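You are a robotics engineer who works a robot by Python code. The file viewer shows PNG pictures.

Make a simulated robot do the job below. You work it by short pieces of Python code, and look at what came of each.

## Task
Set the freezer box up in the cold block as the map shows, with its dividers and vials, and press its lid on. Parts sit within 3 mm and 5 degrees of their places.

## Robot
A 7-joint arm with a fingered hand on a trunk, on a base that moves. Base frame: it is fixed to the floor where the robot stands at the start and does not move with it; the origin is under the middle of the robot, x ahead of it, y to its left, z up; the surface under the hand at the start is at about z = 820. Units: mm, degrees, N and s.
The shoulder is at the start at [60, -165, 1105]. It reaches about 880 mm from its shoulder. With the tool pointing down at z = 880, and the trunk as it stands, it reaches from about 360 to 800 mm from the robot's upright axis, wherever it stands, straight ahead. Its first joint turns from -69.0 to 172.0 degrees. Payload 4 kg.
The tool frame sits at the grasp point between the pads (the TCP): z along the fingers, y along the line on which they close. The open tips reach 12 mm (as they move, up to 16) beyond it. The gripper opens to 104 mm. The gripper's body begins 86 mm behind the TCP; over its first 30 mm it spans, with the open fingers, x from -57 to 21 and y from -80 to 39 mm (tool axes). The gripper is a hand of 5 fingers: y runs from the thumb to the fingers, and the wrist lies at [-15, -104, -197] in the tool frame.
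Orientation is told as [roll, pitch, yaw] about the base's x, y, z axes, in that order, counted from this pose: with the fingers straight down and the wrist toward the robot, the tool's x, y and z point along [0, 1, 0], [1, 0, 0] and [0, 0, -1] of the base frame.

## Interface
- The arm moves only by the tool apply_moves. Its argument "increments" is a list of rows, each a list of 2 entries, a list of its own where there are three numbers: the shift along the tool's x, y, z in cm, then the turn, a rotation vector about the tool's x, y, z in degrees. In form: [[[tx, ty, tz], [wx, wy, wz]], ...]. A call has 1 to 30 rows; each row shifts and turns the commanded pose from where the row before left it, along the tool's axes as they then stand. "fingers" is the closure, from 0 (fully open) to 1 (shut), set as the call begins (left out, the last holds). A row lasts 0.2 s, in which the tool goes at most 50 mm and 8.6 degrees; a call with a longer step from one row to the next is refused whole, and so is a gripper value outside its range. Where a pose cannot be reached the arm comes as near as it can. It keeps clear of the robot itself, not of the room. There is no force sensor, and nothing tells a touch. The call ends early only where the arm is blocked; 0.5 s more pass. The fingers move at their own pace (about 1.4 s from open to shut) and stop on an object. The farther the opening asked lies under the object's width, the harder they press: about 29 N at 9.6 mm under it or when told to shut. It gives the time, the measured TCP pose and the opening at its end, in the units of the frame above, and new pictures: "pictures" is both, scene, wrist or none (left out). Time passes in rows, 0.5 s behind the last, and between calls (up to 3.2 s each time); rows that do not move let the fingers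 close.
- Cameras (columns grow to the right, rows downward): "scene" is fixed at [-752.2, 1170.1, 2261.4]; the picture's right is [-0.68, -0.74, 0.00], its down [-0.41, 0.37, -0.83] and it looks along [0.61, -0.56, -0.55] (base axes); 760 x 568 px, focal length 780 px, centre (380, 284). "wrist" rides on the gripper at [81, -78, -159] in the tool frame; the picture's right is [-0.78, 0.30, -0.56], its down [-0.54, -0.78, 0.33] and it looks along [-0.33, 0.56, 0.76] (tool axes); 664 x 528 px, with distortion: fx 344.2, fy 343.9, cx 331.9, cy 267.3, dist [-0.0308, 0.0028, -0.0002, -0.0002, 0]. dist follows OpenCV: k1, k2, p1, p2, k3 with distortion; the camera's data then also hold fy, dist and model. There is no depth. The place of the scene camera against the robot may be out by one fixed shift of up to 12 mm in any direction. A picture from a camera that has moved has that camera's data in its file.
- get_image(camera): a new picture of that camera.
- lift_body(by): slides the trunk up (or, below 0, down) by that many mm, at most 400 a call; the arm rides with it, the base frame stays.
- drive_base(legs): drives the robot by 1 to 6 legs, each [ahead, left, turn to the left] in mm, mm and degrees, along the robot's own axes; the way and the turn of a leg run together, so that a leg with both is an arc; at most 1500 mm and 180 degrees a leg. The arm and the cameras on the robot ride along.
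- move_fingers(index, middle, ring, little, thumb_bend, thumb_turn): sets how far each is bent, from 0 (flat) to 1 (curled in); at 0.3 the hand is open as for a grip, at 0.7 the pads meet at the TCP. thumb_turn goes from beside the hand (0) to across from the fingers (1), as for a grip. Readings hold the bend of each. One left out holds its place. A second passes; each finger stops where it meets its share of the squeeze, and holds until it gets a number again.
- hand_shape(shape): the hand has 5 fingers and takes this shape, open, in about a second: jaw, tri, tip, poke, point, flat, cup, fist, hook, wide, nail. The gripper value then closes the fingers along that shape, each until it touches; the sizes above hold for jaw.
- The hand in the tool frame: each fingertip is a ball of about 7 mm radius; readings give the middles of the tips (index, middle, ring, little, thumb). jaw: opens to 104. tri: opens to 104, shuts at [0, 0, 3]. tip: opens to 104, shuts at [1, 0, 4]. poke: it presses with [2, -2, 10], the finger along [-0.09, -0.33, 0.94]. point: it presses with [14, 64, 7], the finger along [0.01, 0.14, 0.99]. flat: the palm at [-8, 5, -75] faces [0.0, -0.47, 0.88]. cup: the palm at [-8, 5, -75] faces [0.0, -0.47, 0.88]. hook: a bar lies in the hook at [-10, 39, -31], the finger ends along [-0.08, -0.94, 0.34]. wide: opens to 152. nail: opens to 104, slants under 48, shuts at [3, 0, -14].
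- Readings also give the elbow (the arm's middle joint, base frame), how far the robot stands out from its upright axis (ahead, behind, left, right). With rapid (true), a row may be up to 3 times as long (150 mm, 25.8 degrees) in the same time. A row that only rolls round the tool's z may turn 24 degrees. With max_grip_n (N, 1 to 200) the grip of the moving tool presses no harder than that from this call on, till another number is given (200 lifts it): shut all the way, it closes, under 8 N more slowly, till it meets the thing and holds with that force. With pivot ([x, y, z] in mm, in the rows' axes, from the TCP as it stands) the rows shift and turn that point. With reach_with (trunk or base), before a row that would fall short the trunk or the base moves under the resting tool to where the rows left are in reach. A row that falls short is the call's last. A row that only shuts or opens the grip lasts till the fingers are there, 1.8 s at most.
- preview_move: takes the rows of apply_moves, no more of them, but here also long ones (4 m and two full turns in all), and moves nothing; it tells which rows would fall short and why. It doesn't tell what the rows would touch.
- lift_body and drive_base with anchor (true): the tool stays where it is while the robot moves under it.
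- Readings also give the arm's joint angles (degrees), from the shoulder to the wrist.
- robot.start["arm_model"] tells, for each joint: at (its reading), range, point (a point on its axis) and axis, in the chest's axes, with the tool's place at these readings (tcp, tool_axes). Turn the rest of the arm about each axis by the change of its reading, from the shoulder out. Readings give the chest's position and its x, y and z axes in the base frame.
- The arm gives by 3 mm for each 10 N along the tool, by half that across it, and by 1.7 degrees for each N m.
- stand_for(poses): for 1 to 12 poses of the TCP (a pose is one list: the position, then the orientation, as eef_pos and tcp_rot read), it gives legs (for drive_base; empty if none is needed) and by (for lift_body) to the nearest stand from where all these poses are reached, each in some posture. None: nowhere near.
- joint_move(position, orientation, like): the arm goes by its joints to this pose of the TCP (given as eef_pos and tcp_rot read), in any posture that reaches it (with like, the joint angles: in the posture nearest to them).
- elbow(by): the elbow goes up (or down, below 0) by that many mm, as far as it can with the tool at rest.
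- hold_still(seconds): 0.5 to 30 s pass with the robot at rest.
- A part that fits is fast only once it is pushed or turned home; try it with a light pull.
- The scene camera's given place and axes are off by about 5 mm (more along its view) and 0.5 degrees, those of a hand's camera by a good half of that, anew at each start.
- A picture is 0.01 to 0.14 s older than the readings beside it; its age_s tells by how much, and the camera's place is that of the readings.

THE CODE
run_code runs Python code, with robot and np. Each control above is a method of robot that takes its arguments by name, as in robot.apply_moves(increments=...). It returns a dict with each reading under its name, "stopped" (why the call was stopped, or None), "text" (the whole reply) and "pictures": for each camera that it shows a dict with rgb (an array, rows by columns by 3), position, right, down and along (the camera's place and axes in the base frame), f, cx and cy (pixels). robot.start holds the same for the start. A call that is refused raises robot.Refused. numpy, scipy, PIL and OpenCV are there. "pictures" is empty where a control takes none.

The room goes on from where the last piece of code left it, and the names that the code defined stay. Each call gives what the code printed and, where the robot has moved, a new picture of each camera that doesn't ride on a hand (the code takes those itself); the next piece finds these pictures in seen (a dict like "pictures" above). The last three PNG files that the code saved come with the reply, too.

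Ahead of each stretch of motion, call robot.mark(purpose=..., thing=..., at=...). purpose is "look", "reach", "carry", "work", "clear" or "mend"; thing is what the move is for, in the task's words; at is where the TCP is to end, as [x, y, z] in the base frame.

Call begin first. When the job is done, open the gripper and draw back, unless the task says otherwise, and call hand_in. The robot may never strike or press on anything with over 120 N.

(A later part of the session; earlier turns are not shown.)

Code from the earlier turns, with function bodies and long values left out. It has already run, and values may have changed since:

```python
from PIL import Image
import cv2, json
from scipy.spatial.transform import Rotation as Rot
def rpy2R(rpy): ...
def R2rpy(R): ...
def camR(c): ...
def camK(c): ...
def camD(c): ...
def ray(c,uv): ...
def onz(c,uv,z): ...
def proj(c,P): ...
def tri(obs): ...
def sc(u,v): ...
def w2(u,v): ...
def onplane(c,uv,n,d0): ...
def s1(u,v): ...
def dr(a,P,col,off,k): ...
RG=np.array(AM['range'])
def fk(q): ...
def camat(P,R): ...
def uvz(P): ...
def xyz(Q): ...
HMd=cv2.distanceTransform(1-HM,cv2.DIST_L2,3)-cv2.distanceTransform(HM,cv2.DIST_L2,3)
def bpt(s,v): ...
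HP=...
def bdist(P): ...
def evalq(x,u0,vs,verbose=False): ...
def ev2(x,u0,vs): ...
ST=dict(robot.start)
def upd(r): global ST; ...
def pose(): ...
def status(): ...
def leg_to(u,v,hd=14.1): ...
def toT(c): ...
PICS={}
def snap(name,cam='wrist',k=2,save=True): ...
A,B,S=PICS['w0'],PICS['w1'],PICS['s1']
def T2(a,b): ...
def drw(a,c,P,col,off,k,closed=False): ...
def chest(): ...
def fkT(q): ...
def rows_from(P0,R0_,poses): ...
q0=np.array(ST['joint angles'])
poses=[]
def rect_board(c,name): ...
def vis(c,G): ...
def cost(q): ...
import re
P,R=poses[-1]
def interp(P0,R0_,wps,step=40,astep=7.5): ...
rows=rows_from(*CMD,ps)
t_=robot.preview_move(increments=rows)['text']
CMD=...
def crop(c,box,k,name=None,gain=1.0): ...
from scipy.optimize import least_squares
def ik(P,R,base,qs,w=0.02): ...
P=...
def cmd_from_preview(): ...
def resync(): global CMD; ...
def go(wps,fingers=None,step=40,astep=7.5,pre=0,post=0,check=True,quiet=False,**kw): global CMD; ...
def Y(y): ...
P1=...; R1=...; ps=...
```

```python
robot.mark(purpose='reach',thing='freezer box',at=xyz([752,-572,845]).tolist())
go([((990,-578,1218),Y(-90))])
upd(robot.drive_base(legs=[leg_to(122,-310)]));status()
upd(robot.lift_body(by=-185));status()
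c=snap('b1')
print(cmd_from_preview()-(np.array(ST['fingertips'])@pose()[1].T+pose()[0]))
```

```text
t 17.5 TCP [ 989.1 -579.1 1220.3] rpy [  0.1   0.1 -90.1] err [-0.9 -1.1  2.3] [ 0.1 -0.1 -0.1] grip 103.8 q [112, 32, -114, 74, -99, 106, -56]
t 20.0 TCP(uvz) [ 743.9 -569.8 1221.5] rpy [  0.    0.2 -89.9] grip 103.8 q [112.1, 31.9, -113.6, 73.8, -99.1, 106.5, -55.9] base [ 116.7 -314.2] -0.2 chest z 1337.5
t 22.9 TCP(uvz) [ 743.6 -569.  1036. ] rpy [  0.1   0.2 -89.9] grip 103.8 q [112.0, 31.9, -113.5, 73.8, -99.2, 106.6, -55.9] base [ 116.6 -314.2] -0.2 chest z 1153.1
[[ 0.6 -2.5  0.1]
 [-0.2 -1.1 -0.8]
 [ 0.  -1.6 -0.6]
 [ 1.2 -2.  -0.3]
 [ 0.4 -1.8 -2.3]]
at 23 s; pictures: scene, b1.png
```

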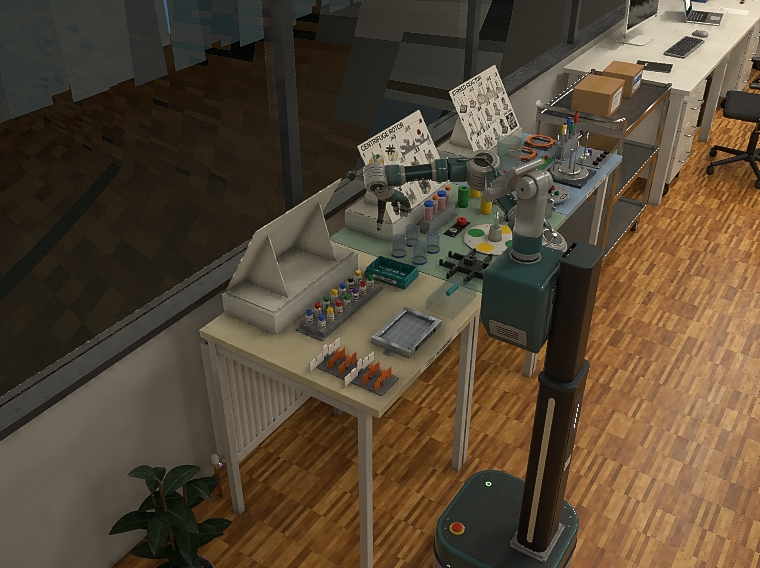

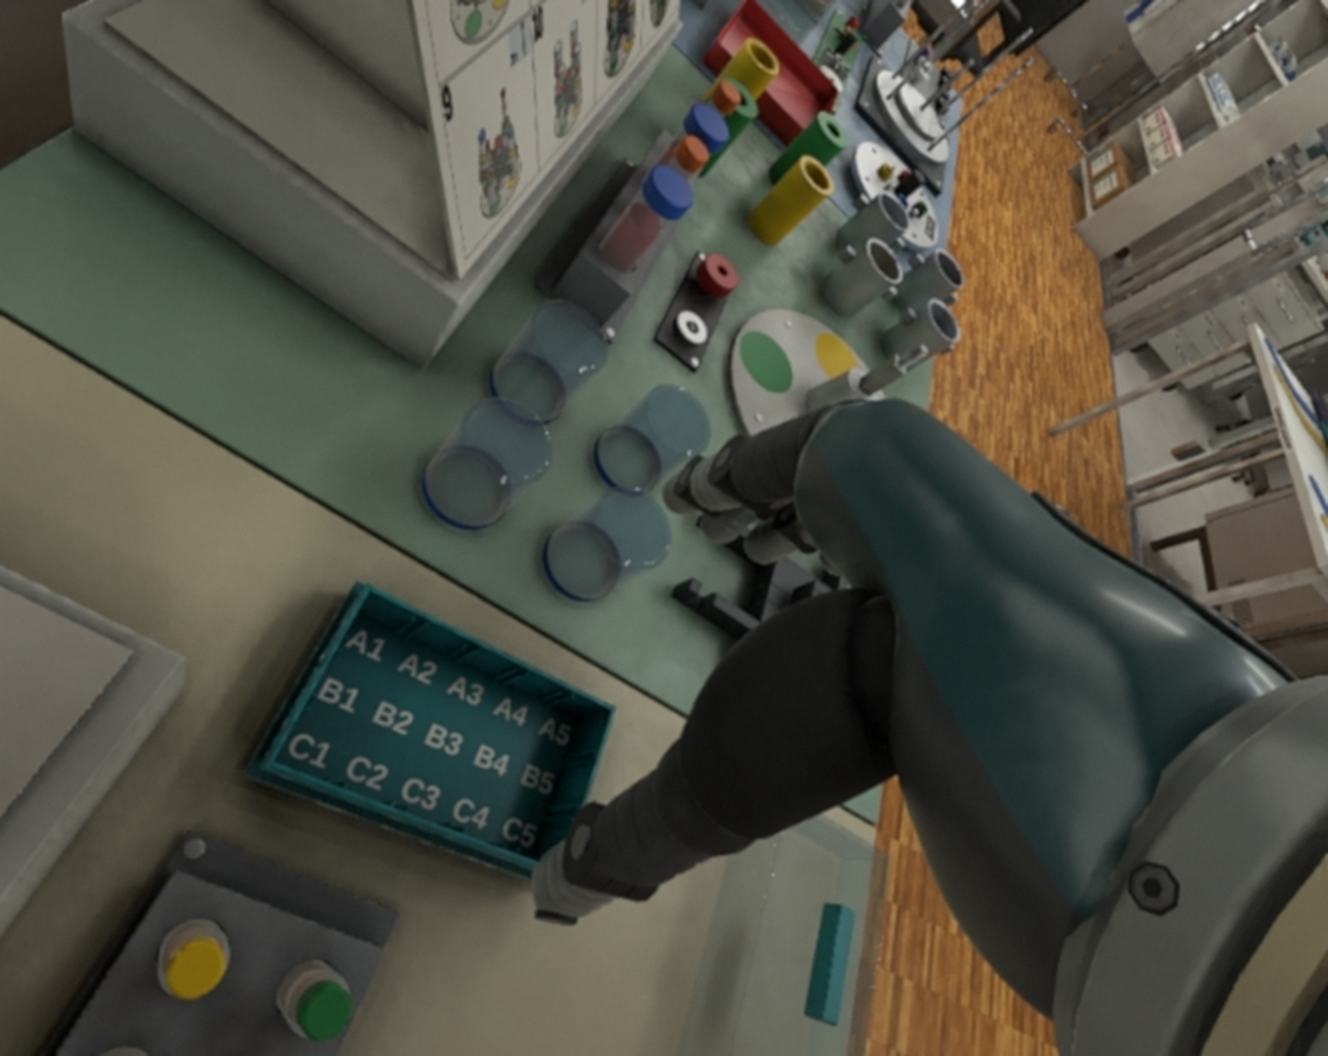

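```python
C=PICS['b1']
crop(C,(110,275,320,455),6,'c1.png',1.6)
def ortho(c,u0,u1,v0,v1,z,k=5,gain=1.4,grid=10,name=None):
    # picture: up = +u, left = +v
    us=u1-(np.arange(int((u1-u0)*k))+.5)/k;vs=v1-(np.arange(int((v1-v0)*k))+.5)/k
    UU,VV=np.meshgrid(us,vs,indexing='ij');G=np.stack([UU,VV,np.full_like(UU,z)],-1).reshape(-1,3)
    uv=fproj(c,G).reshape(len(us),len(vs),2).astype(np.float32)
    a=cv2.remap(np.clip(c['rgb']*float(gain),0,255).astype('uint8'),uv[...,0],uv[...,1],cv2.INTER_CUBIC)
    if grid:
        for u in np.arange(np.ceil(u0/grid)*grid,u1,grid):
            y=int((u1-u)*k);cv2.line(a,(0,y),(8,y),(255,255,0),1);cv2.putText(a,str(int(u)),(10,y+4),0,0.35,(255,255,0),1)
            for v in np.arange(np.ceil(v0/grid)*grid,v1,grid): cv2.circle(a,(int((v1-v)*k),y),1,(255,255,0),-1)
        for v in np.arange(np.ceil(v0/grid)*grid,v1,grid):
            x=int((v1-v)*k);cv2.line(a,(x,0),(x,8),(255,255,0),1);cv2.putText(a,str(int(v)),(x-14,20),0,0.35,(255,255,0),1)
    if name: Image.fromarray(a).save(name)
    return a
def fproj(c,G):
    Q=(np.atleast_2d(G)-np.array(c['position']))@camR(c).T;z=np.maximum(Q[:,2],1e-3);x=Q[:,0]/z;y=Q[:,1]/z
    k1,k2,p1,p2,k3=camD(c);r2=np.minimum(x*x+y*y,4);f=1+k1*r2+k2*r2*r2
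    return np.c_[c['f']*(x*f+2*p1*x*y+p2*(r2+2*x*x))+c['cx'],c.get('fy',c['f'])*(y*f+p1*(r2+2*y*y)+2*p2*x*y)+c['cy']]
def cz(box,k): return lambda u,v:(box[0]+(u+.5)/k-.5,box[1]+(v+.5)/k-.5)
f1=cz((200,310),9)
for n,a_,b_ in [('A1 corner',f1(850,315),w2(360,583)),('A5 corner',f1(625,980),w2(614,709)),('C1 corner',f1(497,152),w2(262,768)),('B3',f1(508,575),w2(443,738)),('B1',f1(600,330),w2(338,693)),('A4',f1(570,748),w2(510,711)),('yel',f1(232,48),w2(194,967)),('grn',f1(118,255),w2(324,1011))]:
    print(n,tri([(B,a_),(C,b_)]))
print('table seam',onz(C,w2(0,312),820),onz(C,w2(685,715),820))
Image.fromarray(np.hstack([ortho(B,660,850,-635,-500,858),ortho(C,660,850,-635,-500,858)])).save('o1.png')
```

```text
A1 corner (array([ 817.6, -615.2,  841.9]), [0.9, 2.1])
A5 corner (array([ 665.3, -620.3,  848.8]), [1.2, 2.0])
C1 corner (array([ 810.2, -521.9,  840.9]), [1.1, 3.1])
B3 (array([ 737.2, -573.9,  810.1]), [0.9, 1.8])
B1 (array([ 796.5, -570.6,  809.7]), [0.9, 2.0])
A4 (array([ 709.6, -603.1,  811.5]), [1.0, 1.8])
yel (array([ 793.7, -453.1,  864.5]), [0.2, 0.7])
grn (array([ 744.2, -452.8,  867. ]), [0.5, 1.5])
table seam [1019.3 -653.2  820. ] [ 601.7 -653.6  820. ]
at 23 s; pictures: c1.png, o1.png
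```

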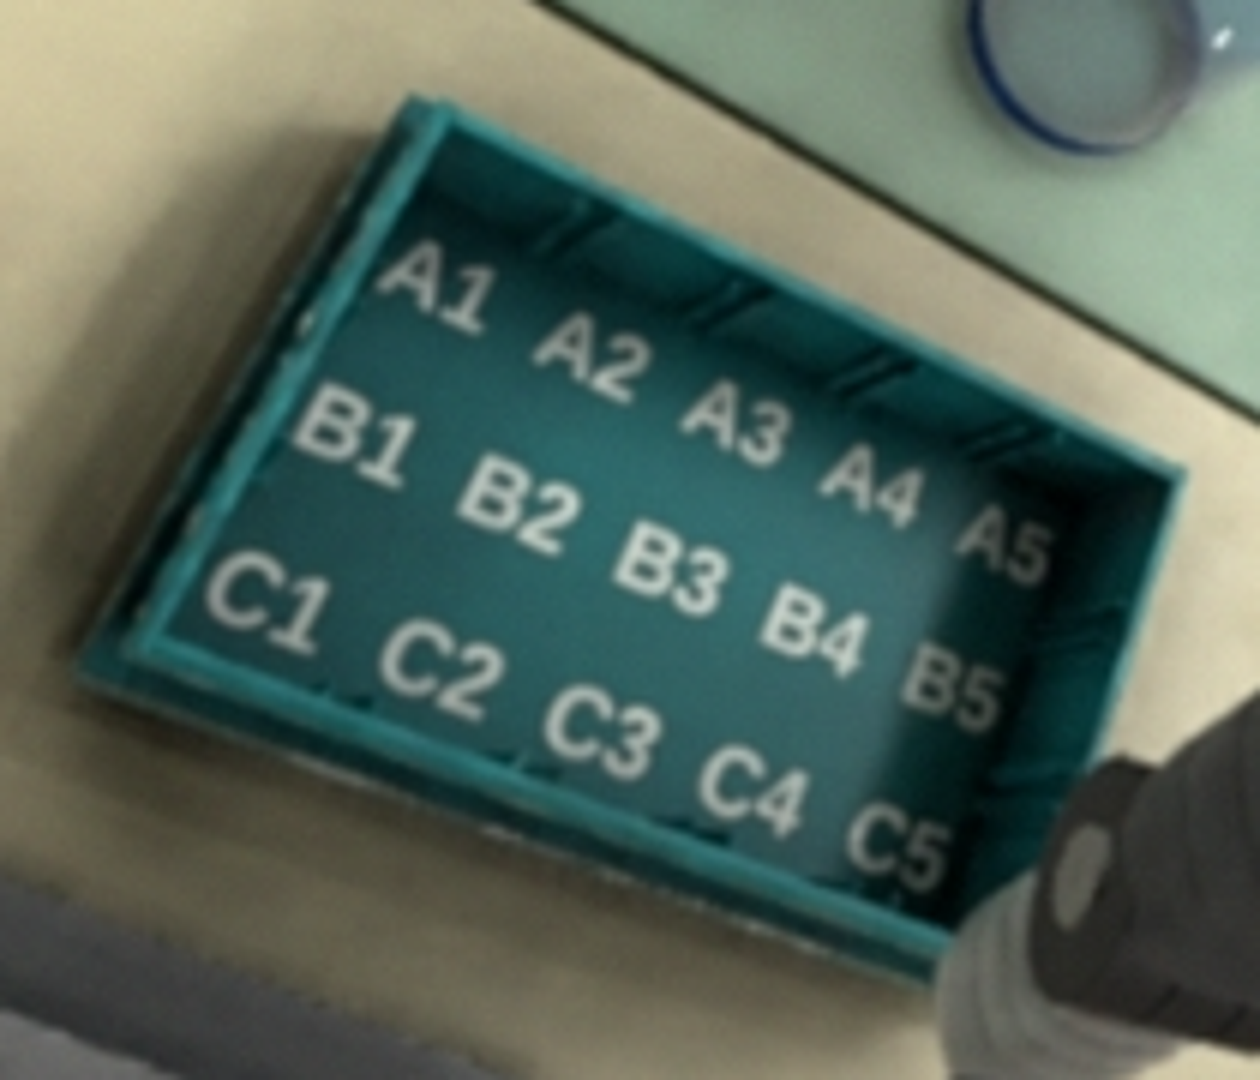

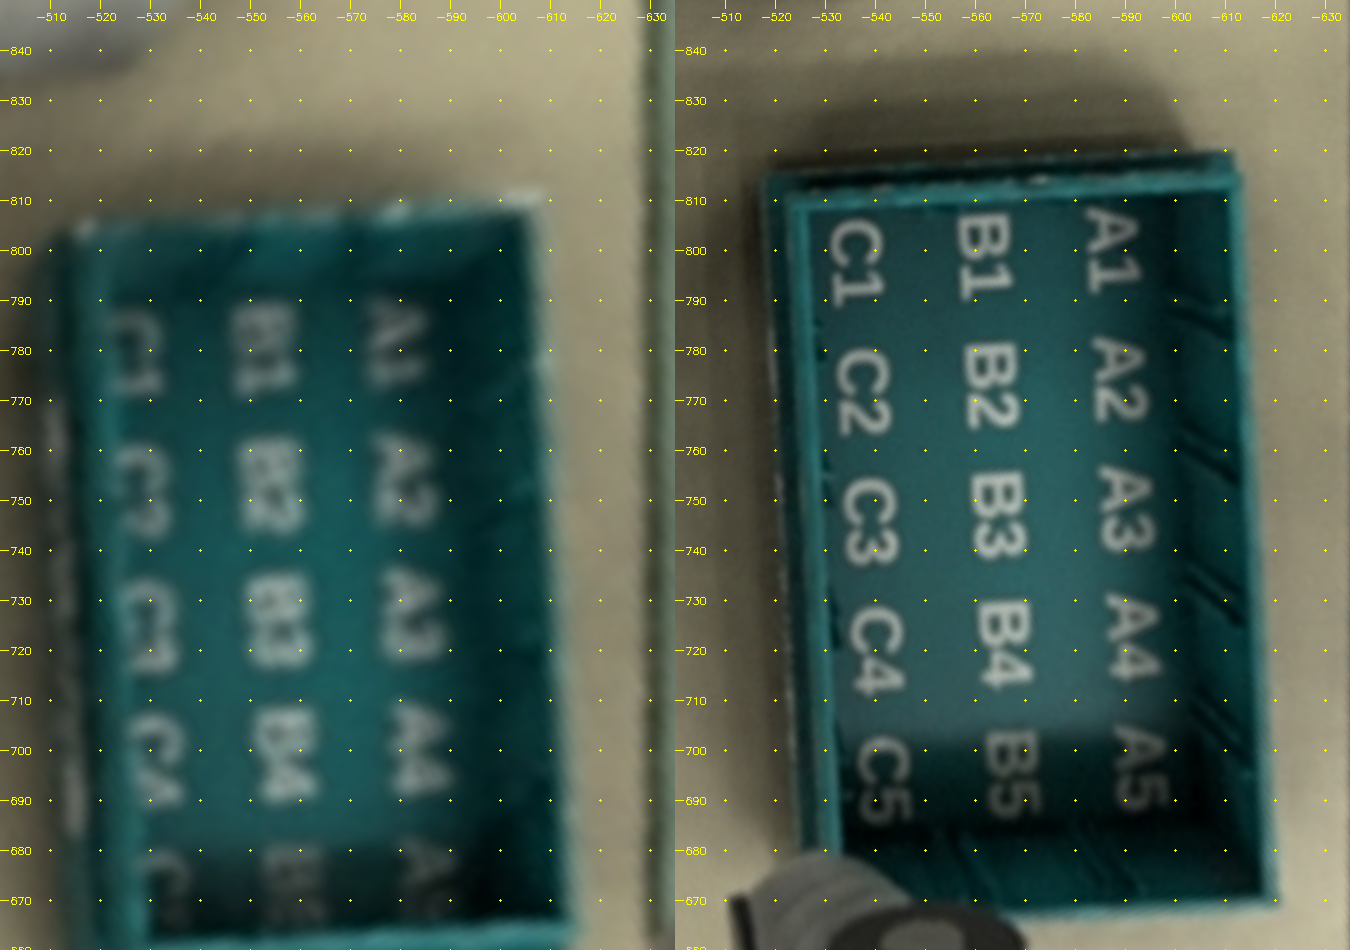

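```python
VCOL=[['blue','red','green','yellow','blue','black','yellow'],['blue','yellow','red','green','purple','red','green']]
VP={}
for r_ in range(2):
    for i in range(7): VP[(r_,i)]=np.array([789.-48*r_,-187.5-44*i,876])
def colscore(rgb,col):
    a=rgb.astype(float);s=a.sum(-1)+25;r,g,b=[a[...,i]/s for i in range(3)]
    return {'red':r-np.maximum(g,b),'blue':b-np.maximum(r,g),'green':g-np.maximum(r,b),'yellow':np.minimum(r,g)-b,'purple':np.minimum(r,b)-g,'orange':r-np.maximum(g,b)}[col]
from scipy import ndimage as ndi
def capblob(c,P,col,rad=9,k=4,dbg=False):
    uv=fproj(c,P)[0];Q=camR(c)@(P-c['position']);rp=c['f']*rad/Q[2]
    H,W=c['rgb'].shape[:2];h=int(rp*2.2+5)
    x0,y0=int(uv[0])-h,int(uv[1])-h
    if uv[0]<rp*1.3 or uv[1]<rp*1.3 or uv[0]>W-rp*1.3 or uv[1]>H-rp*1.3: return None
    pad=np.pad(c['rgb'],((h+2,h+2),(h+2,h+2),(0,0)),mode='edge')[y0+h+2:y0+3*h+3,x0+h+2:x0+3*h+3]
    big=cv2.resize(pad,None,fx=k,fy=k,interpolation=cv2.INTER_CUBIC);s=cv2.GaussianBlur(colscore(big,col),(0,0),1.5)
    yy,xx=np.mgrid[:s.shape[0],:s.shape[1]];cx,cy=(uv[0]-x0+.5)*k-.5,(uv[1]-y0+.5)*k-.5
    near=np.hypot(xx-cx,yy-cy)<rp*k*1.0
    pk=np.percentile(s[near],85)
    if pk<0.1: return None
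    bg=0.06 if col=='yellow' else 0
    m=s>(pk+bg)/2;m=ndi.binary_opening(ndi.binary_fill_holes(m),iterations=max(1,int(rp*k*0.25)));lab,n=ndi.label(m)
    if n==0: return None
    l=np.bincount(lab[near],minlength=2)[1:].argmax()+1;m=lab==l
    if not m.any(): return None
    cyx=ndi.center_of_mass(m);res=np.array([x0+(cyx[1]+.5)/k-.5,y0+(cyx[0]+.5)/k-.5])
    if dbg:
        cs,_=cv2.findContours(m.astype('uint8'),cv2.RETR_EXTERNAL,cv2.CHAIN_APPROX_NONE);big=np.ascontiguousarray(np.clip(big*1.4,0,255).astype('uint8'));cv2.drawContours(big,cs,-1,(255,255,255),1)
        return res,cv2.resize(big,(96,96)),m.sum()/k/k/(np.pi*rp*rp)
    return res
OBS={}
def add_caps(name,skip=(),show=True):
    c=PICS[name];tiles=[]
    for key,P in VP.items():
        col=VCOL[key[0]][key[1]]
        if col=='black' or key in skip: continue
        uv=fproj(c,P)[0]
        if name[0]!='s' and (not(0<uv[0]<663 and 0<uv[1]<527) or HMd[int(uv[1]),int(uv[0])]<12): continue
        o=capblob(c,P,col,dbg=True)
        if o is None: continue
        OBS[(name,key)]=o[0];t=o[1].copy();cv2.putText(t,'%d%d %.2f'%(*key,o[2]),(2,10),0,0.35,(255,255,0));tiles.append(t)
    return np.hstack(tiles+[np.zeros((96,96,3),'uint8')]*(14-len(tiles)))
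Image.fromarray(np.vstack([add_caps(n) for n in('w0','w1','b1')])).save('t1.png')
Image.fromarray(np.hstack([crop(A,(180,270,350,410),4,gain=1.4),crop(B,(0,360,170,500),4,gain=1.4)])).save('t2.png')
```

```text
at 23 s; pictures: t1.png, t2.png
```

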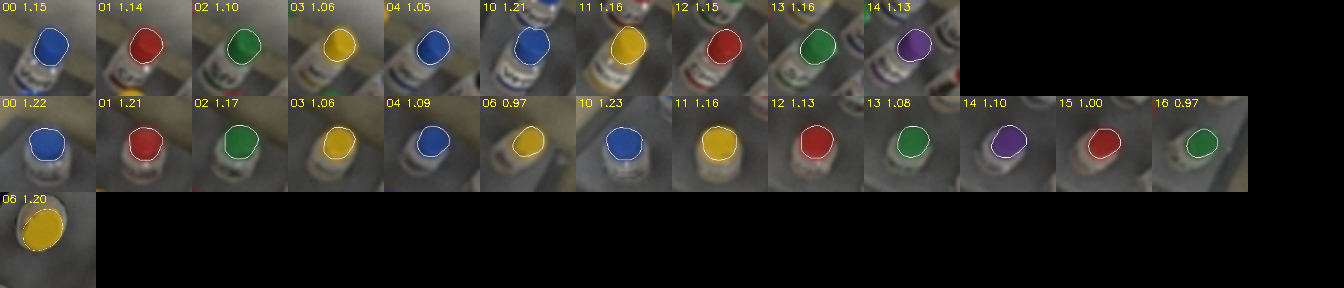

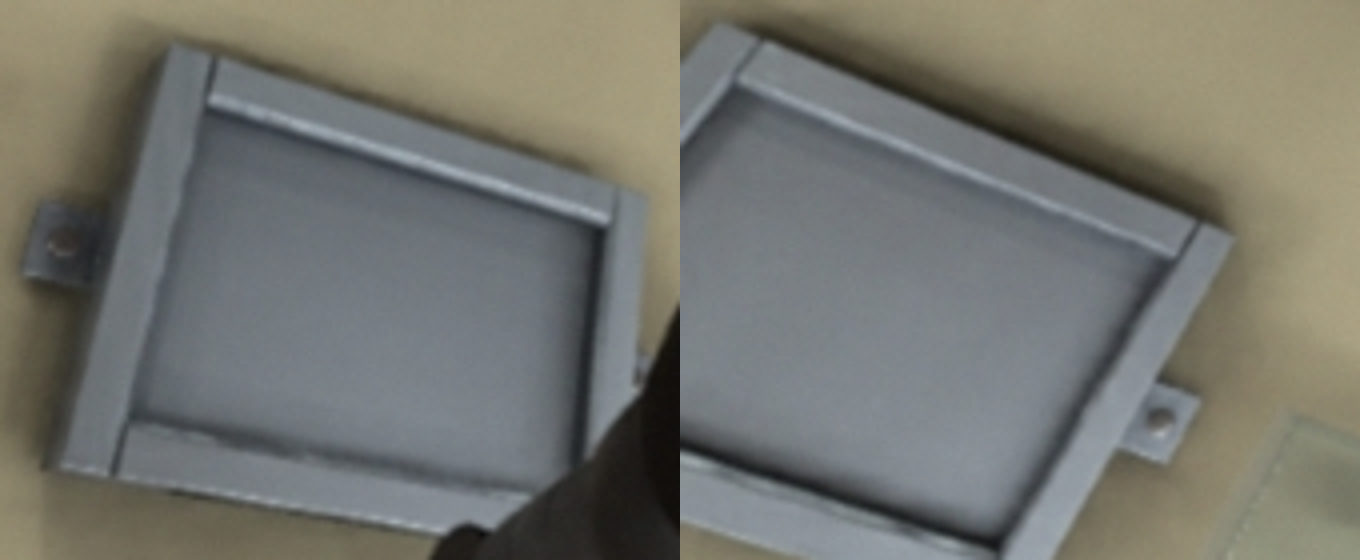

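```python
fa=cz((180,270),4);fb=cz((0,360),4)
def ob(key,**kw):
    for n,uv in kw.items(): OBS[(n,key)]=np.array(uv,float)
ob('bFL',w0=fa(173,42),w1=fb(37,22));ob('bFR',w0=fa(650,197),w1=fb(553,232));ob('sFL',w0=fa(216,58),w1=fb(85,40));ob('sFR',w0=fa(617,185),w1=fb(520,220))
ob('gtr',w0=w2(952,138),w1=w2(624,407));ob('gfr',w0=w2(775,335),w1=w2(497,548));ob('gfl',w0=w2(527,190),w1=w2(245,391));ob('btl',w0=w2(388,146),w1=w2(108,346))
ob('T_fl',w1=w2(160,183),m1=w2(128,483));ob('T_fr',w1=w2(670,535),m1=w2(1028,112),m2=w2(716,305));ob('T_nr',w0=w2(873,917),b1=w2(878,828),m2=w2(838,860))
ob('wash',w1=w2(783,908),b1=w2(690,327));ob('knob',w1=w2(832,930),b1=w2(721,274));ob('gdisc',w1=w2(789,993),b1=w2(766,362))
f2=cz((110,275),6)
ob('xA1',w1=f1(850,315),b1=f2(447,100));ob('xA5',w1=f1(625,980),b1=f2(1188,468));ob('xC1',w1=f1(497,152),b1=f2(127,657))
ob('lB3',w1=f1(508,575),b1=f2(670,570));ob('lB1',w1=f1(600,330),b1=f2(355,432));ob('lA4',w1=f1(570,748),b1=f2(875,488))
ob((1,6),b1=w2(324,1011))
for n,a_,b_ in [('mC1',(890,368),(570,499)),('mC5',(465,535),(167,647)),('mA5',(503,752),(163,859)),('mB4',(595,592),(282,698)),('mcA5',(443,855),(79,972))]: ob(n,m1=w2(*a_),m2=w2(*b_))
CAL=np.zeros(6);DP={};LM={}
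CPn=np.array([81,-78,-159.])
def corr(c,cal,dp):
    # c: picture with the given camera pose; cal: mount error in camera axes; dp: pose reading error about the TCP
    Rc=camR(c).T;p=np.array(c['position'],float)+Rc@cal[:3];Rc=Rc@Rot.from_rotvec(np.radians(cal[3:])).as_matrix()
    Pt=c['pose'][0];Rd=Rot.from_rotvec(np.radians(dp[3:])).as_matrix()
    p=Pt+dp[:3]+Rd@(p-Pt);Rc=Rd@Rc
    d=dict(c);d.update(position=p,right=Rc[:,0],down=Rc[:,1],along=Rc[:,2]);return d
def cam(n): return corr(PICS[n],CAL,DP.get(n,np.zeros(6)))
SIG={}
def BA(extra=None,sp=0.8,sa=0.12,verbose=True):
    global CAL
    cnt={}
    for (n,k) in OBS: cnt[k]=cnt.get(k,0)+1
    keys=[k for k in cnt if cnt[k]>1];names=sorted({n for n,k in OBS if k in keys});ki={k:i for i,k in enumerate(keys)}
    for k in keys:
        if k not in LM: LM[k]=tri([(cam(n),uv) for (n,kk),uv in OBS.items() if kk==k])[0]
    per={n:([ki[k] for (nn,k) in OBS if nn==n and k in ki],np.array([uv for (nn,k),uv in OBS.items() if nn==n and k in ki]),np.array([SIG.get(k,0.3 if isinstance(k,tuple) else 0.6) for (nn,k) in OBS if nn==n and k in ki])) for n in names}
    x0=np.r_[CAL,np.concatenate([DP.get(n,np.zeros(6)) for n in names]),np.concatenate([LM[k] for k in keys])];N=len(names)
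    def f(x):
        L=x[6+6*N:].reshape(-1,3);r=[x[:3]/2.5,x[3:6]/0.3]
        for i,n in enumerate(names):
            dp=x[6+6*i:12+6*i];idx,uv,sg=per[n]
            r+=[dp[:3]/sp,dp[3:]/sa,((fproj(corr(PICS[n],x[:6],dp),L[idx])-uv)/sg[:,None]).ravel()]
        if extra: r.append(extra(lambda k:L[ki[k]],keys))
        return np.concatenate(r)
    o=least_squares(f,x0,loss='soft_l1',f_scale=2.0,max_nfev=25);x=o.x;CAL=x[:6]
    for i,n in enumerate(names): DP[n]=x[6+6*i:12+6*i]
    for k in keys: LM[k]=x[6+6*N:].reshape(-1,3)[ki[k]]
    cov=np.linalg.pinv(o.jac.T@o.jac)
    print('CAL',np.round(CAL,2).tolist(),'sd',np.round(np.sqrt(np.diag(cov)[:6]),2).tolist(),'cost',round(o.cost,1),len(o.fun)-len(x))
    if verbose:
        for n in names:
            idx,uv,_=per[n];e=np.linalg.norm(fproj(cam(n),np.array([LM[keys[i]] for i in idx]))-uv,axis=1)
            print(n,np.round(DP[n],2).tolist(),'rms',round(np.sqrt((e**2).mean()),2),[(keys[i],round(x_,1)) for i,x_ in zip(idx,e) if x_>1.2])
def extra(L,keys):
    r=[]
    caps=[L(k)[2] for k in keys if isinstance(k,tuple)];r+=list((np.array(caps)-np.mean(caps))/0.4)
    for grp,sg in [([k for k in keys if isinstance(k,str) and k.startswith('T_')],0.5),(['bFL','bFR','sFL','sFR'],0.3),(['xA1','xA5','xC1'],0.5),(['lB3','lB1','lA4'],0.3)]:
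        z=np.array([L(k)[2] for k in grp]);r+=list((z-z.mean())/sg)
    r.append((L('lB3')[2]-L('T_fr')[2]-3)/1.5)
    return np.array(r)
BA(extra)
for k,v in LM.items(): print(k,v)
```

```text
CAL [0.57, 1.63, 1.6, 0.01, 0.26, 0.01] sd [1.6, 1.59, 1.57, 0.14, 0.14, 0.15] cost 14.8 67
b1 [0.09, 0.15, -0.65, 0.04, -0.05, 0.03] rms 0.22 []
m1 [-0.39, 0.06, 0.32, -0.04, 0.02, 0.02] rms 0.17 []
m2 [-0.01, -0.44, -0.07, -0.06, 0.07, -0.02] rms 0.22 []
w0 [0.43, 0.38, -0.2, 0.05, -0.05, 0.03] rms 0.32 []
w1 [-0.11, -0.17, 0.58, -0.04, -0.0, 0.03] rms 0.41 []
(0, 0) [ 791.1 -191.2  875.9]
(0, 1) [ 791.3 -235.   875.9]
(0, 2) [ 791.5 -279.1  875.9]
(0, 3) [ 791.9 -323.2  875.9]
(0, 4) [ 791.5 -367.3  875.9]
(1, 0) [ 743.3 -191.2  876. ]
(1, 1) [ 743.7 -235.   876. ]
(1, 2) [ 743.6 -279.1  875.9]
(1, 3) [ 743.6 -323.3  875.9]
(1, 4) [ 743.5 -367.3  875.9]
(0, 6) [ 791.6 -455.   876. ]
(1, 6) [ 743.7 -455.1  875.9]
bFL [ 587.8 -228.8  843.2]
bFR [ 588.2 -417.9  843.2]
sFL [ 588.  -244.1  843.2]
sFR [ 588.4 -403.7  843.2]
gtr [ 938.  -453.2 1096. ]
gfr [ 875.6 -451.1  902.1]
gfl [ 878.5 -201.9  895.4]
btl [ 853.4 -104.5  886.1]
T_fl [1067.     3.6  818.2]
T_fr [1065.5 -654.9  818.2]
T_nr [ 407.9 -652.8  818.3]
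wash [ 708.1 -950.9  827.5]
knob [  706.1 -1019.7   839.5]
gdisc [ 628.9 -983.4  826.2]
xA1 [ 811.8 -613.8  856. ]
xA5 [ 665.6 -621.3  855.9]
xC1 [ 807.1 -522.3  855.9]
lB3 [ 736.3 -572.5  821.4]
lB1 [ 794.  -569.7  821.5]
lA4 [ 708.6 -601.8  821.5]
mC1 [1008.2 -477.9  982.3]
mC5 [1006.9 -249.   978.7]
mA5 [ 948.7 -248.4 1077.1]
mB4 [ 979.3 -307.3 1031. ]
mcA5 [ 931.3 -213.9 1104.5]
at 23 s; pictures: none, as the robot has not moved
```

```python
Image.fromarray(np.vstack([ortho(cam('w0'),445,600,-440,-200,843.2,k=4,gain=1.6),ortho(cam('w1'),445,600,-440,-200,843.2,k=4,gain=1.6)])).save('o1.png')
ortho(cam('b1'),650,830,-635,-505,856,k=6,gain=2.0,name='o2.png')
crop(S,(365,300,450,365),14,'c2.png',1.3);
```

```text
at 23 s; pictures: o1.png, o2.png, c2.png
```

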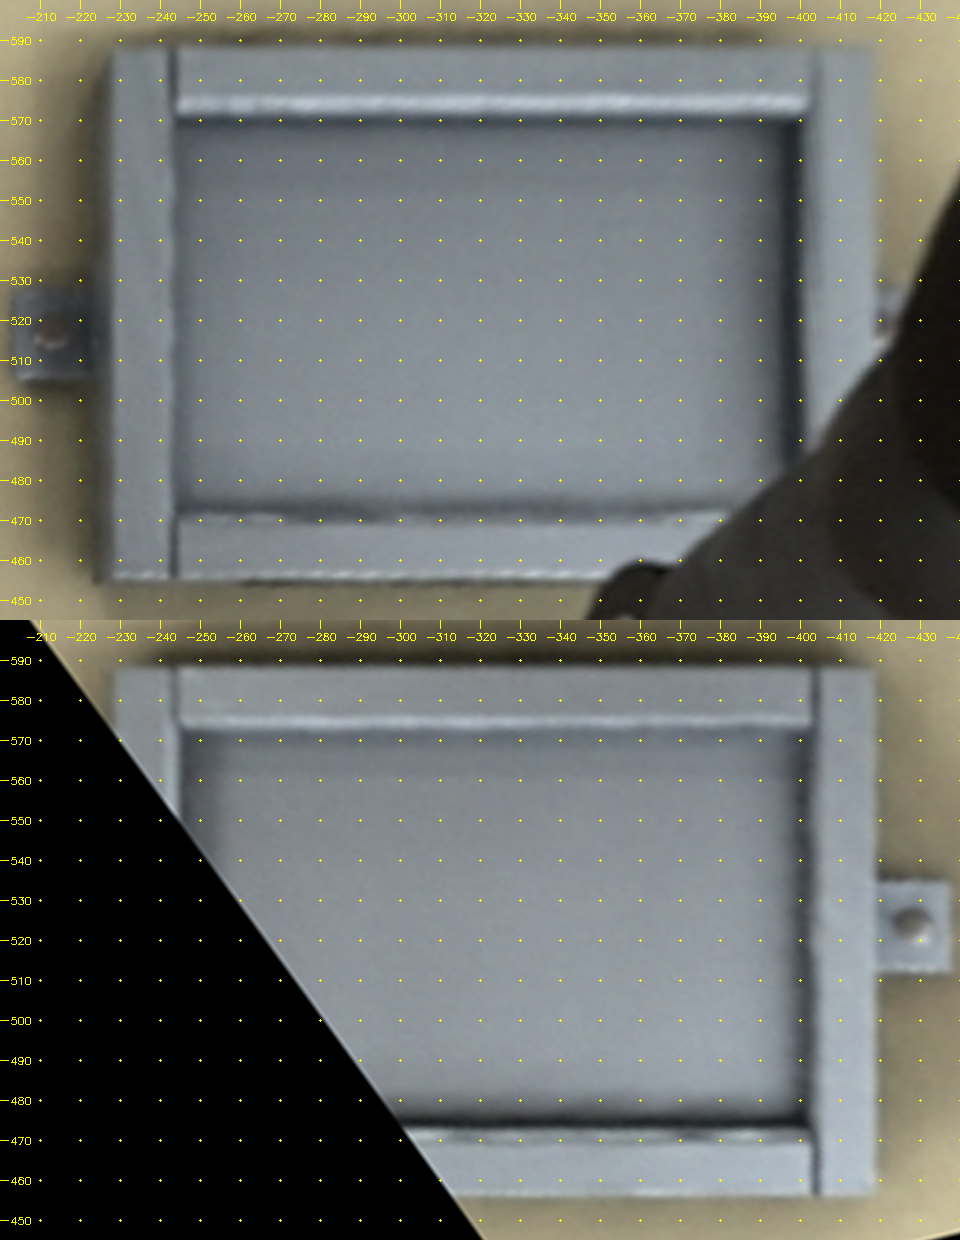

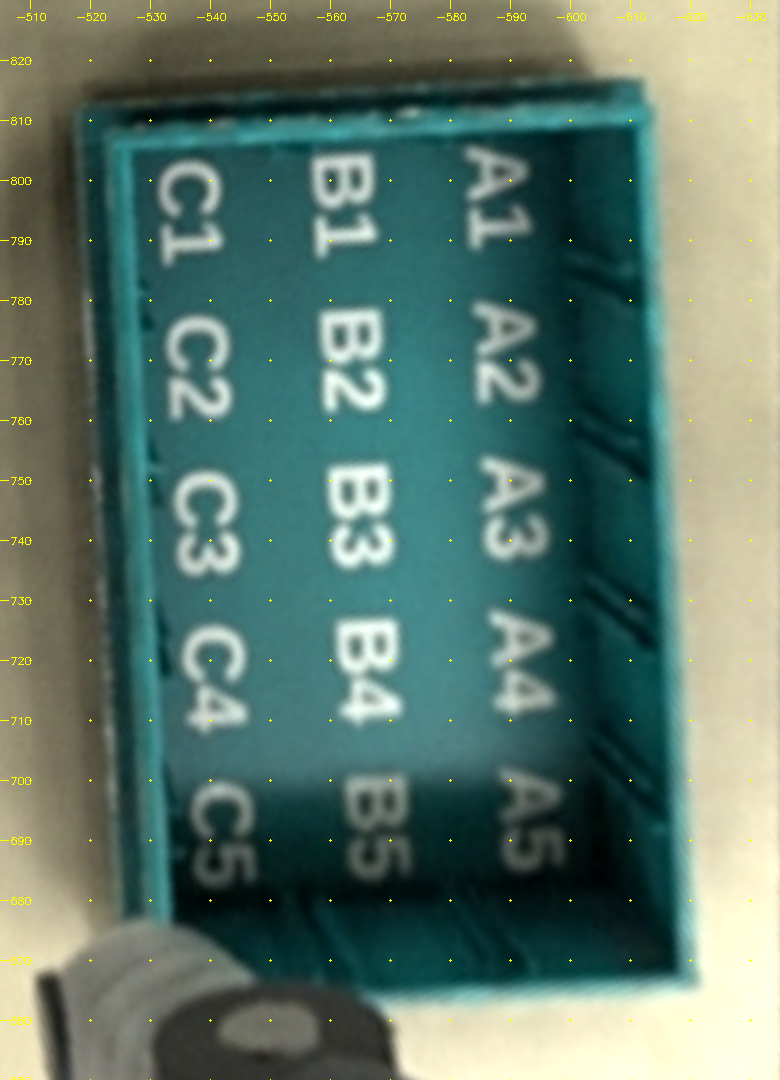

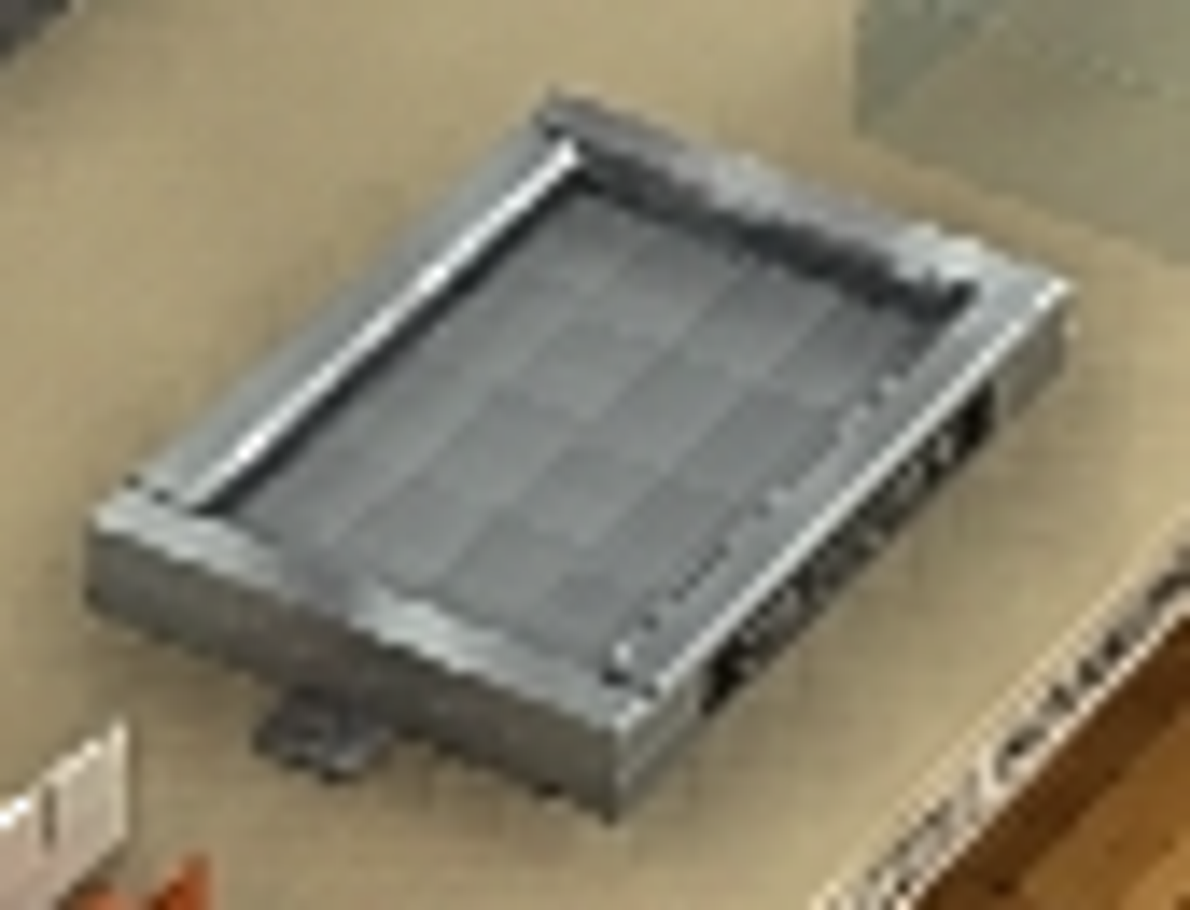

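```python
def ptips(rows):
    t=robot.preview_move(increments=rows)['text']
    m=re.search(r'\(base frame\): (\[\[.*\]\])',t)
    return (np.array(json.loads(m.group(1))) if m else None),t
print(ptips([[[0,0,100],[0,0,0]]])[1])
print(ptips([[[0,0,0],[180,0,0]]])[1])
print(ptips([[[0,0,0],[0,0,180]]])[1])
```

```text
would fall short: row 1 (row 1: the arm is stretched; short by 553.0 mm and 0.0 degrees; the last pose is in reach with the trunk moved by -600.0 mm; with reach_with the robot looks for a place from which the rows are in reach)
fingertips at the last pose, as now bent (base frame): [[884.0, -424.0, 32.0], [867.0, -430.0, 31.0], [851.0, -434.0, 35.0], [836.0, -436.0, 54.0], [849.0, -312.0, 34.0]]
would fall short: row 1 (row 1: joint 6 at its end (1 is at the shoulder); short by 3.0 mm and 18.0 degrees; the last pose is in reach with the trunk moved by -150.0 mm; with reach_with the robot looks for a place from which the rows are in reach)
fingertips at the last pose, as now bent (base frame): [[852.0, -314.0, 1039.0], [835.0, -317.0, 1039.0], [819.0, -321.0, 1035.0], [805.0, -327.0, 1016.0], [875.0, -429.0, 1037.0]]
would fall short: row 1 (row 1: joint 3, 6 at its end (1 is at the shoulder); short by 1.0 mm and 125.0 degrees; another posture of the arm reaches the last pose; with reach_with the robot looks for a place from which the rows are in reach)
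fingertips at the last pose, as now bent (base frame): [[841.0, -317.0, 1032.0], [857.0, -312.0, 1032.0], [873.0, -308.0, 1036.0], [888.0, -306.0, 1055.0], [875.0, -429.0, 1033.0]]
at 23 s; pictures: scene
```

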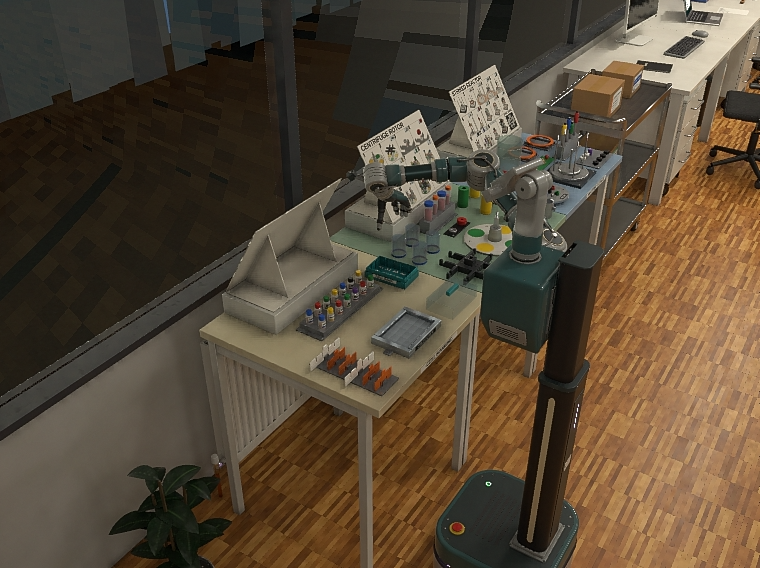

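```python
def sync(n=6):
    global CMD,TIPS
    rg=np.random.default_rng(1);D=[]
    for i in range(n):
        t=rg.normal(size=3);t*=60/np.linalg.norm(t);w=np.eye(3)[i%3]*(170 if i<3 else -100)
        D.append((t*10,Rot.from_rotvec(np.radians(w)).as_matrix(),uvz(ptips([[t.tolist(),w.tolist()]])[0])))
    P0,R0_=pose()
    def f(x):
        R=Rot.from_rotvec(x[3:6]).as_matrix()@R0_;P=P0+x[:3];tp=x[6:].reshape(5,3)
        return np.concatenate([((tp@Rr.T+t)@R.T+P-o).ravel() for t,Rr,o in D])
    o=least_squares(f,np.r_[np.zeros(6),np.ravel(ST['fingertips'])]);x=o.x
    old=CMD;CMD=(P0+x[:3],Rot.from_rotvec(x[3:6]).as_matrix()@R0_);TIPS=x[6:].reshape(5,3)
    print('CMD',CMD[0],np.round(R2rpy(CMD[1]),2).tolist(),'vs tracked',CMD[0]-old[0],'meas-cmd',-x[:3],'rms',round(np.sqrt((o.fun**2).mean()),2))
sync();print(TIPS)
BOXP=np.array([736.4,-571.8,851.5]);BOXY=-87.1
go([(BOXP+[0,0,60],Y(BOXY))])
c=snap('b2');sync()
```

```text
CMD [ 744.1 -570.2 1035.3] [0.19, 0.06, -89.93] vs tracked [-245.9    7.8 -182.7] meas-cmd [-0.5  1.2  0.7] rms 0.3
[[  6.   58.3   3. ]
 [-10.9  58.9   3.9]
 [-28.1  59.1   0.1]
 [-43.2  57.1 -19.1]
 [  0.  -58.8   1.9]]
t 24.8 TCP [ 734.7 -570.   910. ] rpy [ -0.2   0.4 -87.3] err [-1.7  1.8 -1.5] [ 0.4  0.2 -0.2] grip 103.8 q [101, 34, -116, 79, -105, 97, -49]
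CMD [ 736.5 -571.7  911.6] [0.01, 0.04, -87.1] vs tracked [0.1 0.1 0.1] meas-cmd [-1.8  1.7 -1.6] rms 0.24
at 25 s; pictures: scene, b2.png
```

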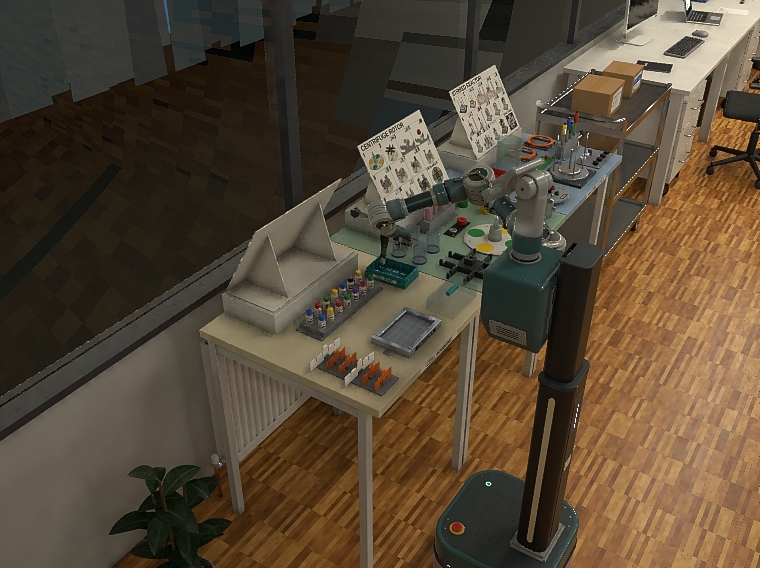

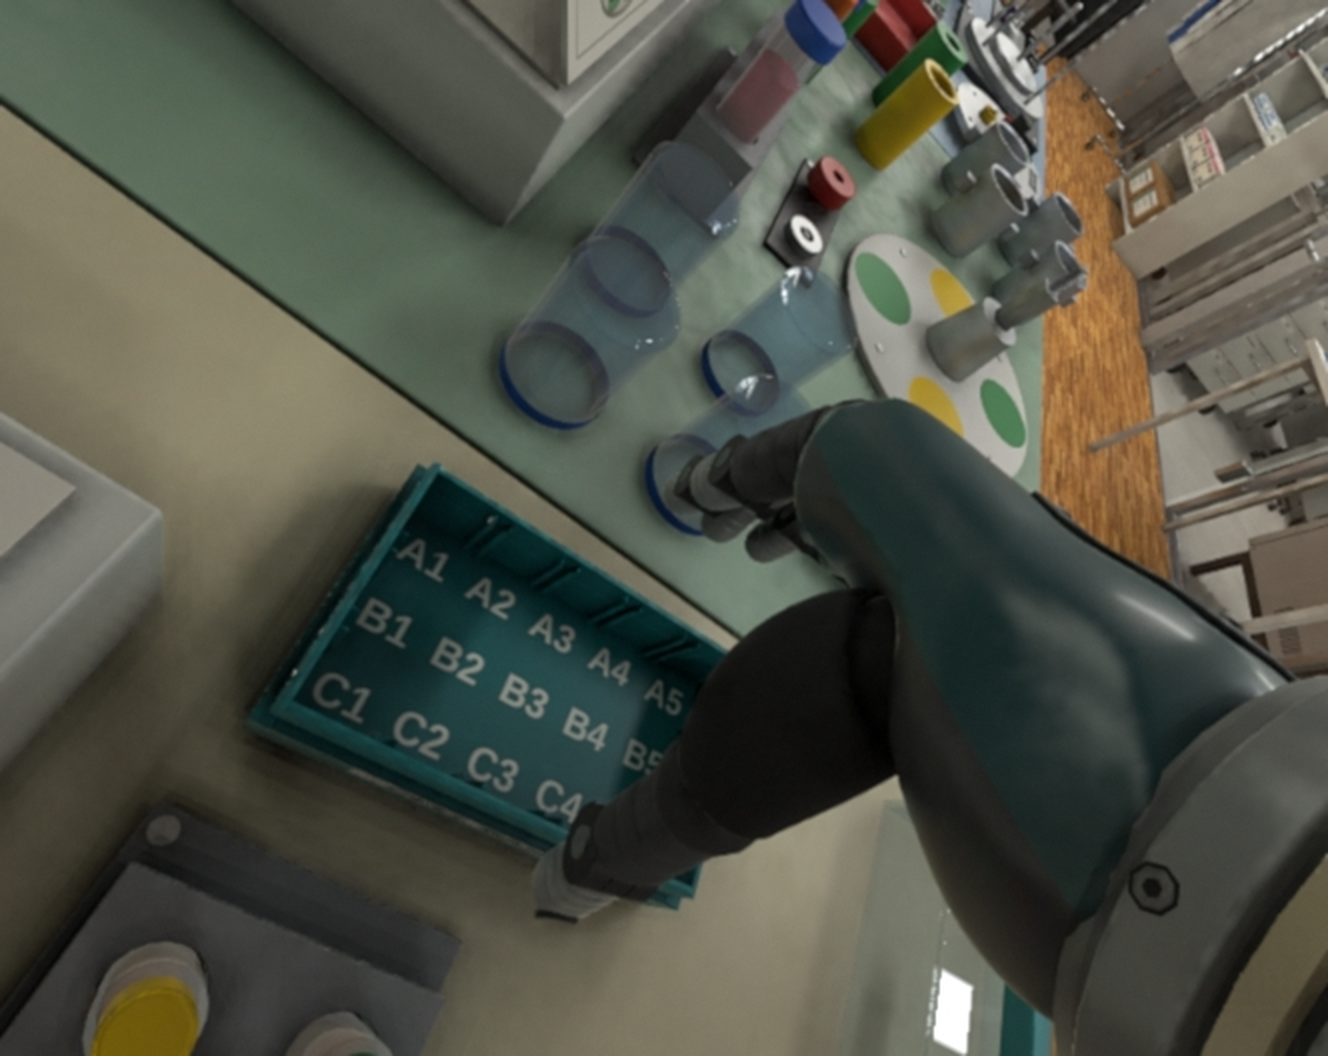

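```python
def opatch(c,P,h,k=4,R=np.eye(3)):
    g=(np.arange(int(2*h*k))+.5)/k-h;a,b=np.meshgrid(g,g,indexing='ij')
    G=np.array(P)+np.stack([a,b,0*a],-1).reshape(-1,3)@R.T
    uv=fproj(c,G).reshape(len(g),len(g),2).astype(np.float32)
    return cv2.remap(c['rgb'].astype(np.float32),uv[...,0],uv[...,1],cv2.INTER_CUBIC),uv
def free(uv,m=4):
    uv=uv.reshape(-1,2)
    if uv.min()<1 or uv[:,0].max()>662 or uv[:,1].max()>526: return False
    return HMd[uv[:,1].astype(int),uv[:,0].astype(int)].min()>m
def subpk(r):
    i,j=np.unravel_index(r.argmax(),r.shape)
    if not(0<i<r.shape[0]-1 and 0<j<r.shape[1]-1): return None,0
    p=lambda a,b,c_:0.5*(a-c_)/(a-2*b+c_)
    return np.array([i+p(r[i-1,j],r[i,j],r[i+1,j]),j+p(r[i,j-1],r[i,j],r[i,j+1])]),r[i,j]
def match(P,n1,n2,h=11,s=5,k=4,ch=0):
    c1,c2=cam(n1),cam(n2)
    t,u1=opatch(c1,P,h,k);im,u2=opatch(c2,P,h+s,k)
    if not(free(u1,0) and free(u2[s*k:-s*k,s*k:-s*k],0)): return None
    pk,v=subpk(cv2.matchTemplate(im[...,ch].copy(),t[...,ch].copy(),cv2.TM_CCOEFF_NORMED))
    if v<0.75: return None
    d=pk/k-s;return fproj(c1,P)[0],fproj(c2,P+np.r_[d,0])[0],d,v
for k_ in('lB3','lB1','lA4'):
    for n in('w1','b1'): OBS.pop((n,k_),None)
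    LM.pop(k_)
a_=np.radians(2.9);eL=np.array([np.cos(a_),np.sin(a_),0]);eS=np.array([-np.sin(a_),np.cos(a_),0])
for ri,rn in enumerate('ABC'):
    for ci in range(5):
        P=np.array([736.3,-572.5,821.4])+eL*(2-ci)*28.9+eS*(ri-1)*28.9;key='l%s%d'%(rn,ci+1)
        for n in('b2','w1'):
            if n=='w1' and (rn=='C' or ci==4): continue
            m=match(P,'b1',n)
            if m: OBS[('b1',key)]=m[0];OBS[(n,key)]=m[1];SIG[key]=0.25;print(key,n,m[2],round(m[3],2),end=' | ')
ob('wash',b2=w2(805,235));ob('knob',b2=w2(839,177));ob('gdisc',b2=w2(882,288));ob('xA1',b2=w2(437,464));ob('xC1',b2=w2(269,709))
ob('scr',b1=w2(194,848),b2=w2(163,830),w1=f1(325,96));ob('stc',b1=w2(186,661),b2=w2(162,515));ob('T_cs',b1=w2(424,366),b2=w2(503,227))
def extra(L,keys):
    r=[]
    caps=[L(k)[2] for k in keys if isinstance(k,tuple)];r+=list((np.array(caps)-np.mean(caps))/0.4)
    sk=[k for k in keys if isinstance(k,str)]
    for grp,sg in [([k for k in sk if k.startswith('T_')],0.7),([k for k in sk if k[0] in 'bs' and k[1] in 'FN'],0.3),(['xA1','xA5','xC1'],0.5),([k for k in sk if k[0]=='l'],0.2),([k for k in sk if k[0]=='L'],0.2)]:
        if grp: z=np.array([L(k)[2] for k in grp]);r+=list((z-z.mean())/sg)
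    r.append((L('lB3')[2]-L('T_fr')[2]-3)/1.5)
    return np.array(r)
print();BA(extra)
for k,v in LM.items():
    if isinstance(k,str) and k[0] in 'lxTb': print(k,v,end=' ')
crop(PICS['b2'],(110,220,370,460),5,'c1.png',2.0);
```

```text
lA1 b2 [-0.5 -1.3] 0.97 | lA1 w1 [ 0.2 -0.2] 0.9 | lA2 b2 [-0.7 -1.3] 0.98 | lA2 w1 [ 0.3 -0.2] 0.92 | lA3 b2 [-0.8 -1.3] 0.99 | lA3 w1 [ 0.3 -0.3] 0.94 | lA4 b2 [-1.  -1.2] 0.98 | lA4 w1 [ 0.4 -0.4] 0.94 | lB1 b2 [-0.5 -1.1] 0.98 | lB1 w1 [ 0.4 -0.2] 0.87 | lB2 b2 [-0.7 -1.1] 0.95 | lB2 w1 [ 0.3 -0.1] 0.88 | lB3 b2 [-0.8 -1.1] 0.99 | lB3 w1 [ 0.2 -0.1] 0.91 | lB4 b2 [-1.  -1.2] 0.99 | lB4 w1 [ 0.4 -0. ] 0.93 | lC1 b2 [-0.5 -1. ] 0.95 | lC2 b2 [-0.7 -1. ] 0.97 | lC3 b2 [-0.8 -1. ] 0.97 | 
CAL [0.38, 2.16, 1.94, 0.02, 0.3, 0.04] sd [1.52, 1.46, 1.46, 0.13, 0.13, 0.14] cost 22.3 115
b1 [-0.0, -0.01, -0.32, -0.0, -0.02, 0.01] rms 0.37 [('xC1', np.float64(1.3))]
b2 [0.12, 0.17, -0.48, 0.03, -0.04, -0.02] rms 0.28 []
m1 [-0.44, 0.01, 0.29, -0.04, 0.02, 0.02] rms 0.17 []
m2 [-0.05, -0.35, 0.03, -0.05, 0.08, -0.02] rms 0.21 []
w0 [0.57, 0.33, -0.09, 0.04, -0.06, 0.03] rms 0.32 []
w1 [-0.19, -0.15, 0.59, -0.03, 0.0, 0.07] rms 0.41 [('xA1', np.float64(1.4))]
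bFL [ 587.7 -229.3  843.3] bFR [ 588.1 -418.3  843.4] btl [ 852.9 -105.2  886.5] T_fl [1066.4    2.8  818.7] T_fr [1064.9 -654.7  818.9] T_nr [ 407.9 -652.5  819. ] xA1 [ 810.8 -613.9  856.4] xA5 [ 665.2 -621.3  856.3] xC1 [ 807.5 -522.4  856.2] lA1 [ 795.  -598.2  823.2] lA2 [ 766.2 -599.7  823.2] lA3 [ 737.5 -601.1  823.2] lA4 [ 708.8 -602.5  823.2] lB1 [ 793.6 -569.5  823.2] lB2 [ 764.8 -570.9  823.2] lB3 [ 736.1 -572.4  823.1] lB4 [ 707.4 -573.8  823.2] lC1 [ 792.1 -540.8  823.2] lC2 [ 763.4 -542.2  823.2] lC3 [ 734.7 -543.7  823.2] T_cs [ 852.6 -767.4  818.7]
at 25 s; pictures: c1.png
```

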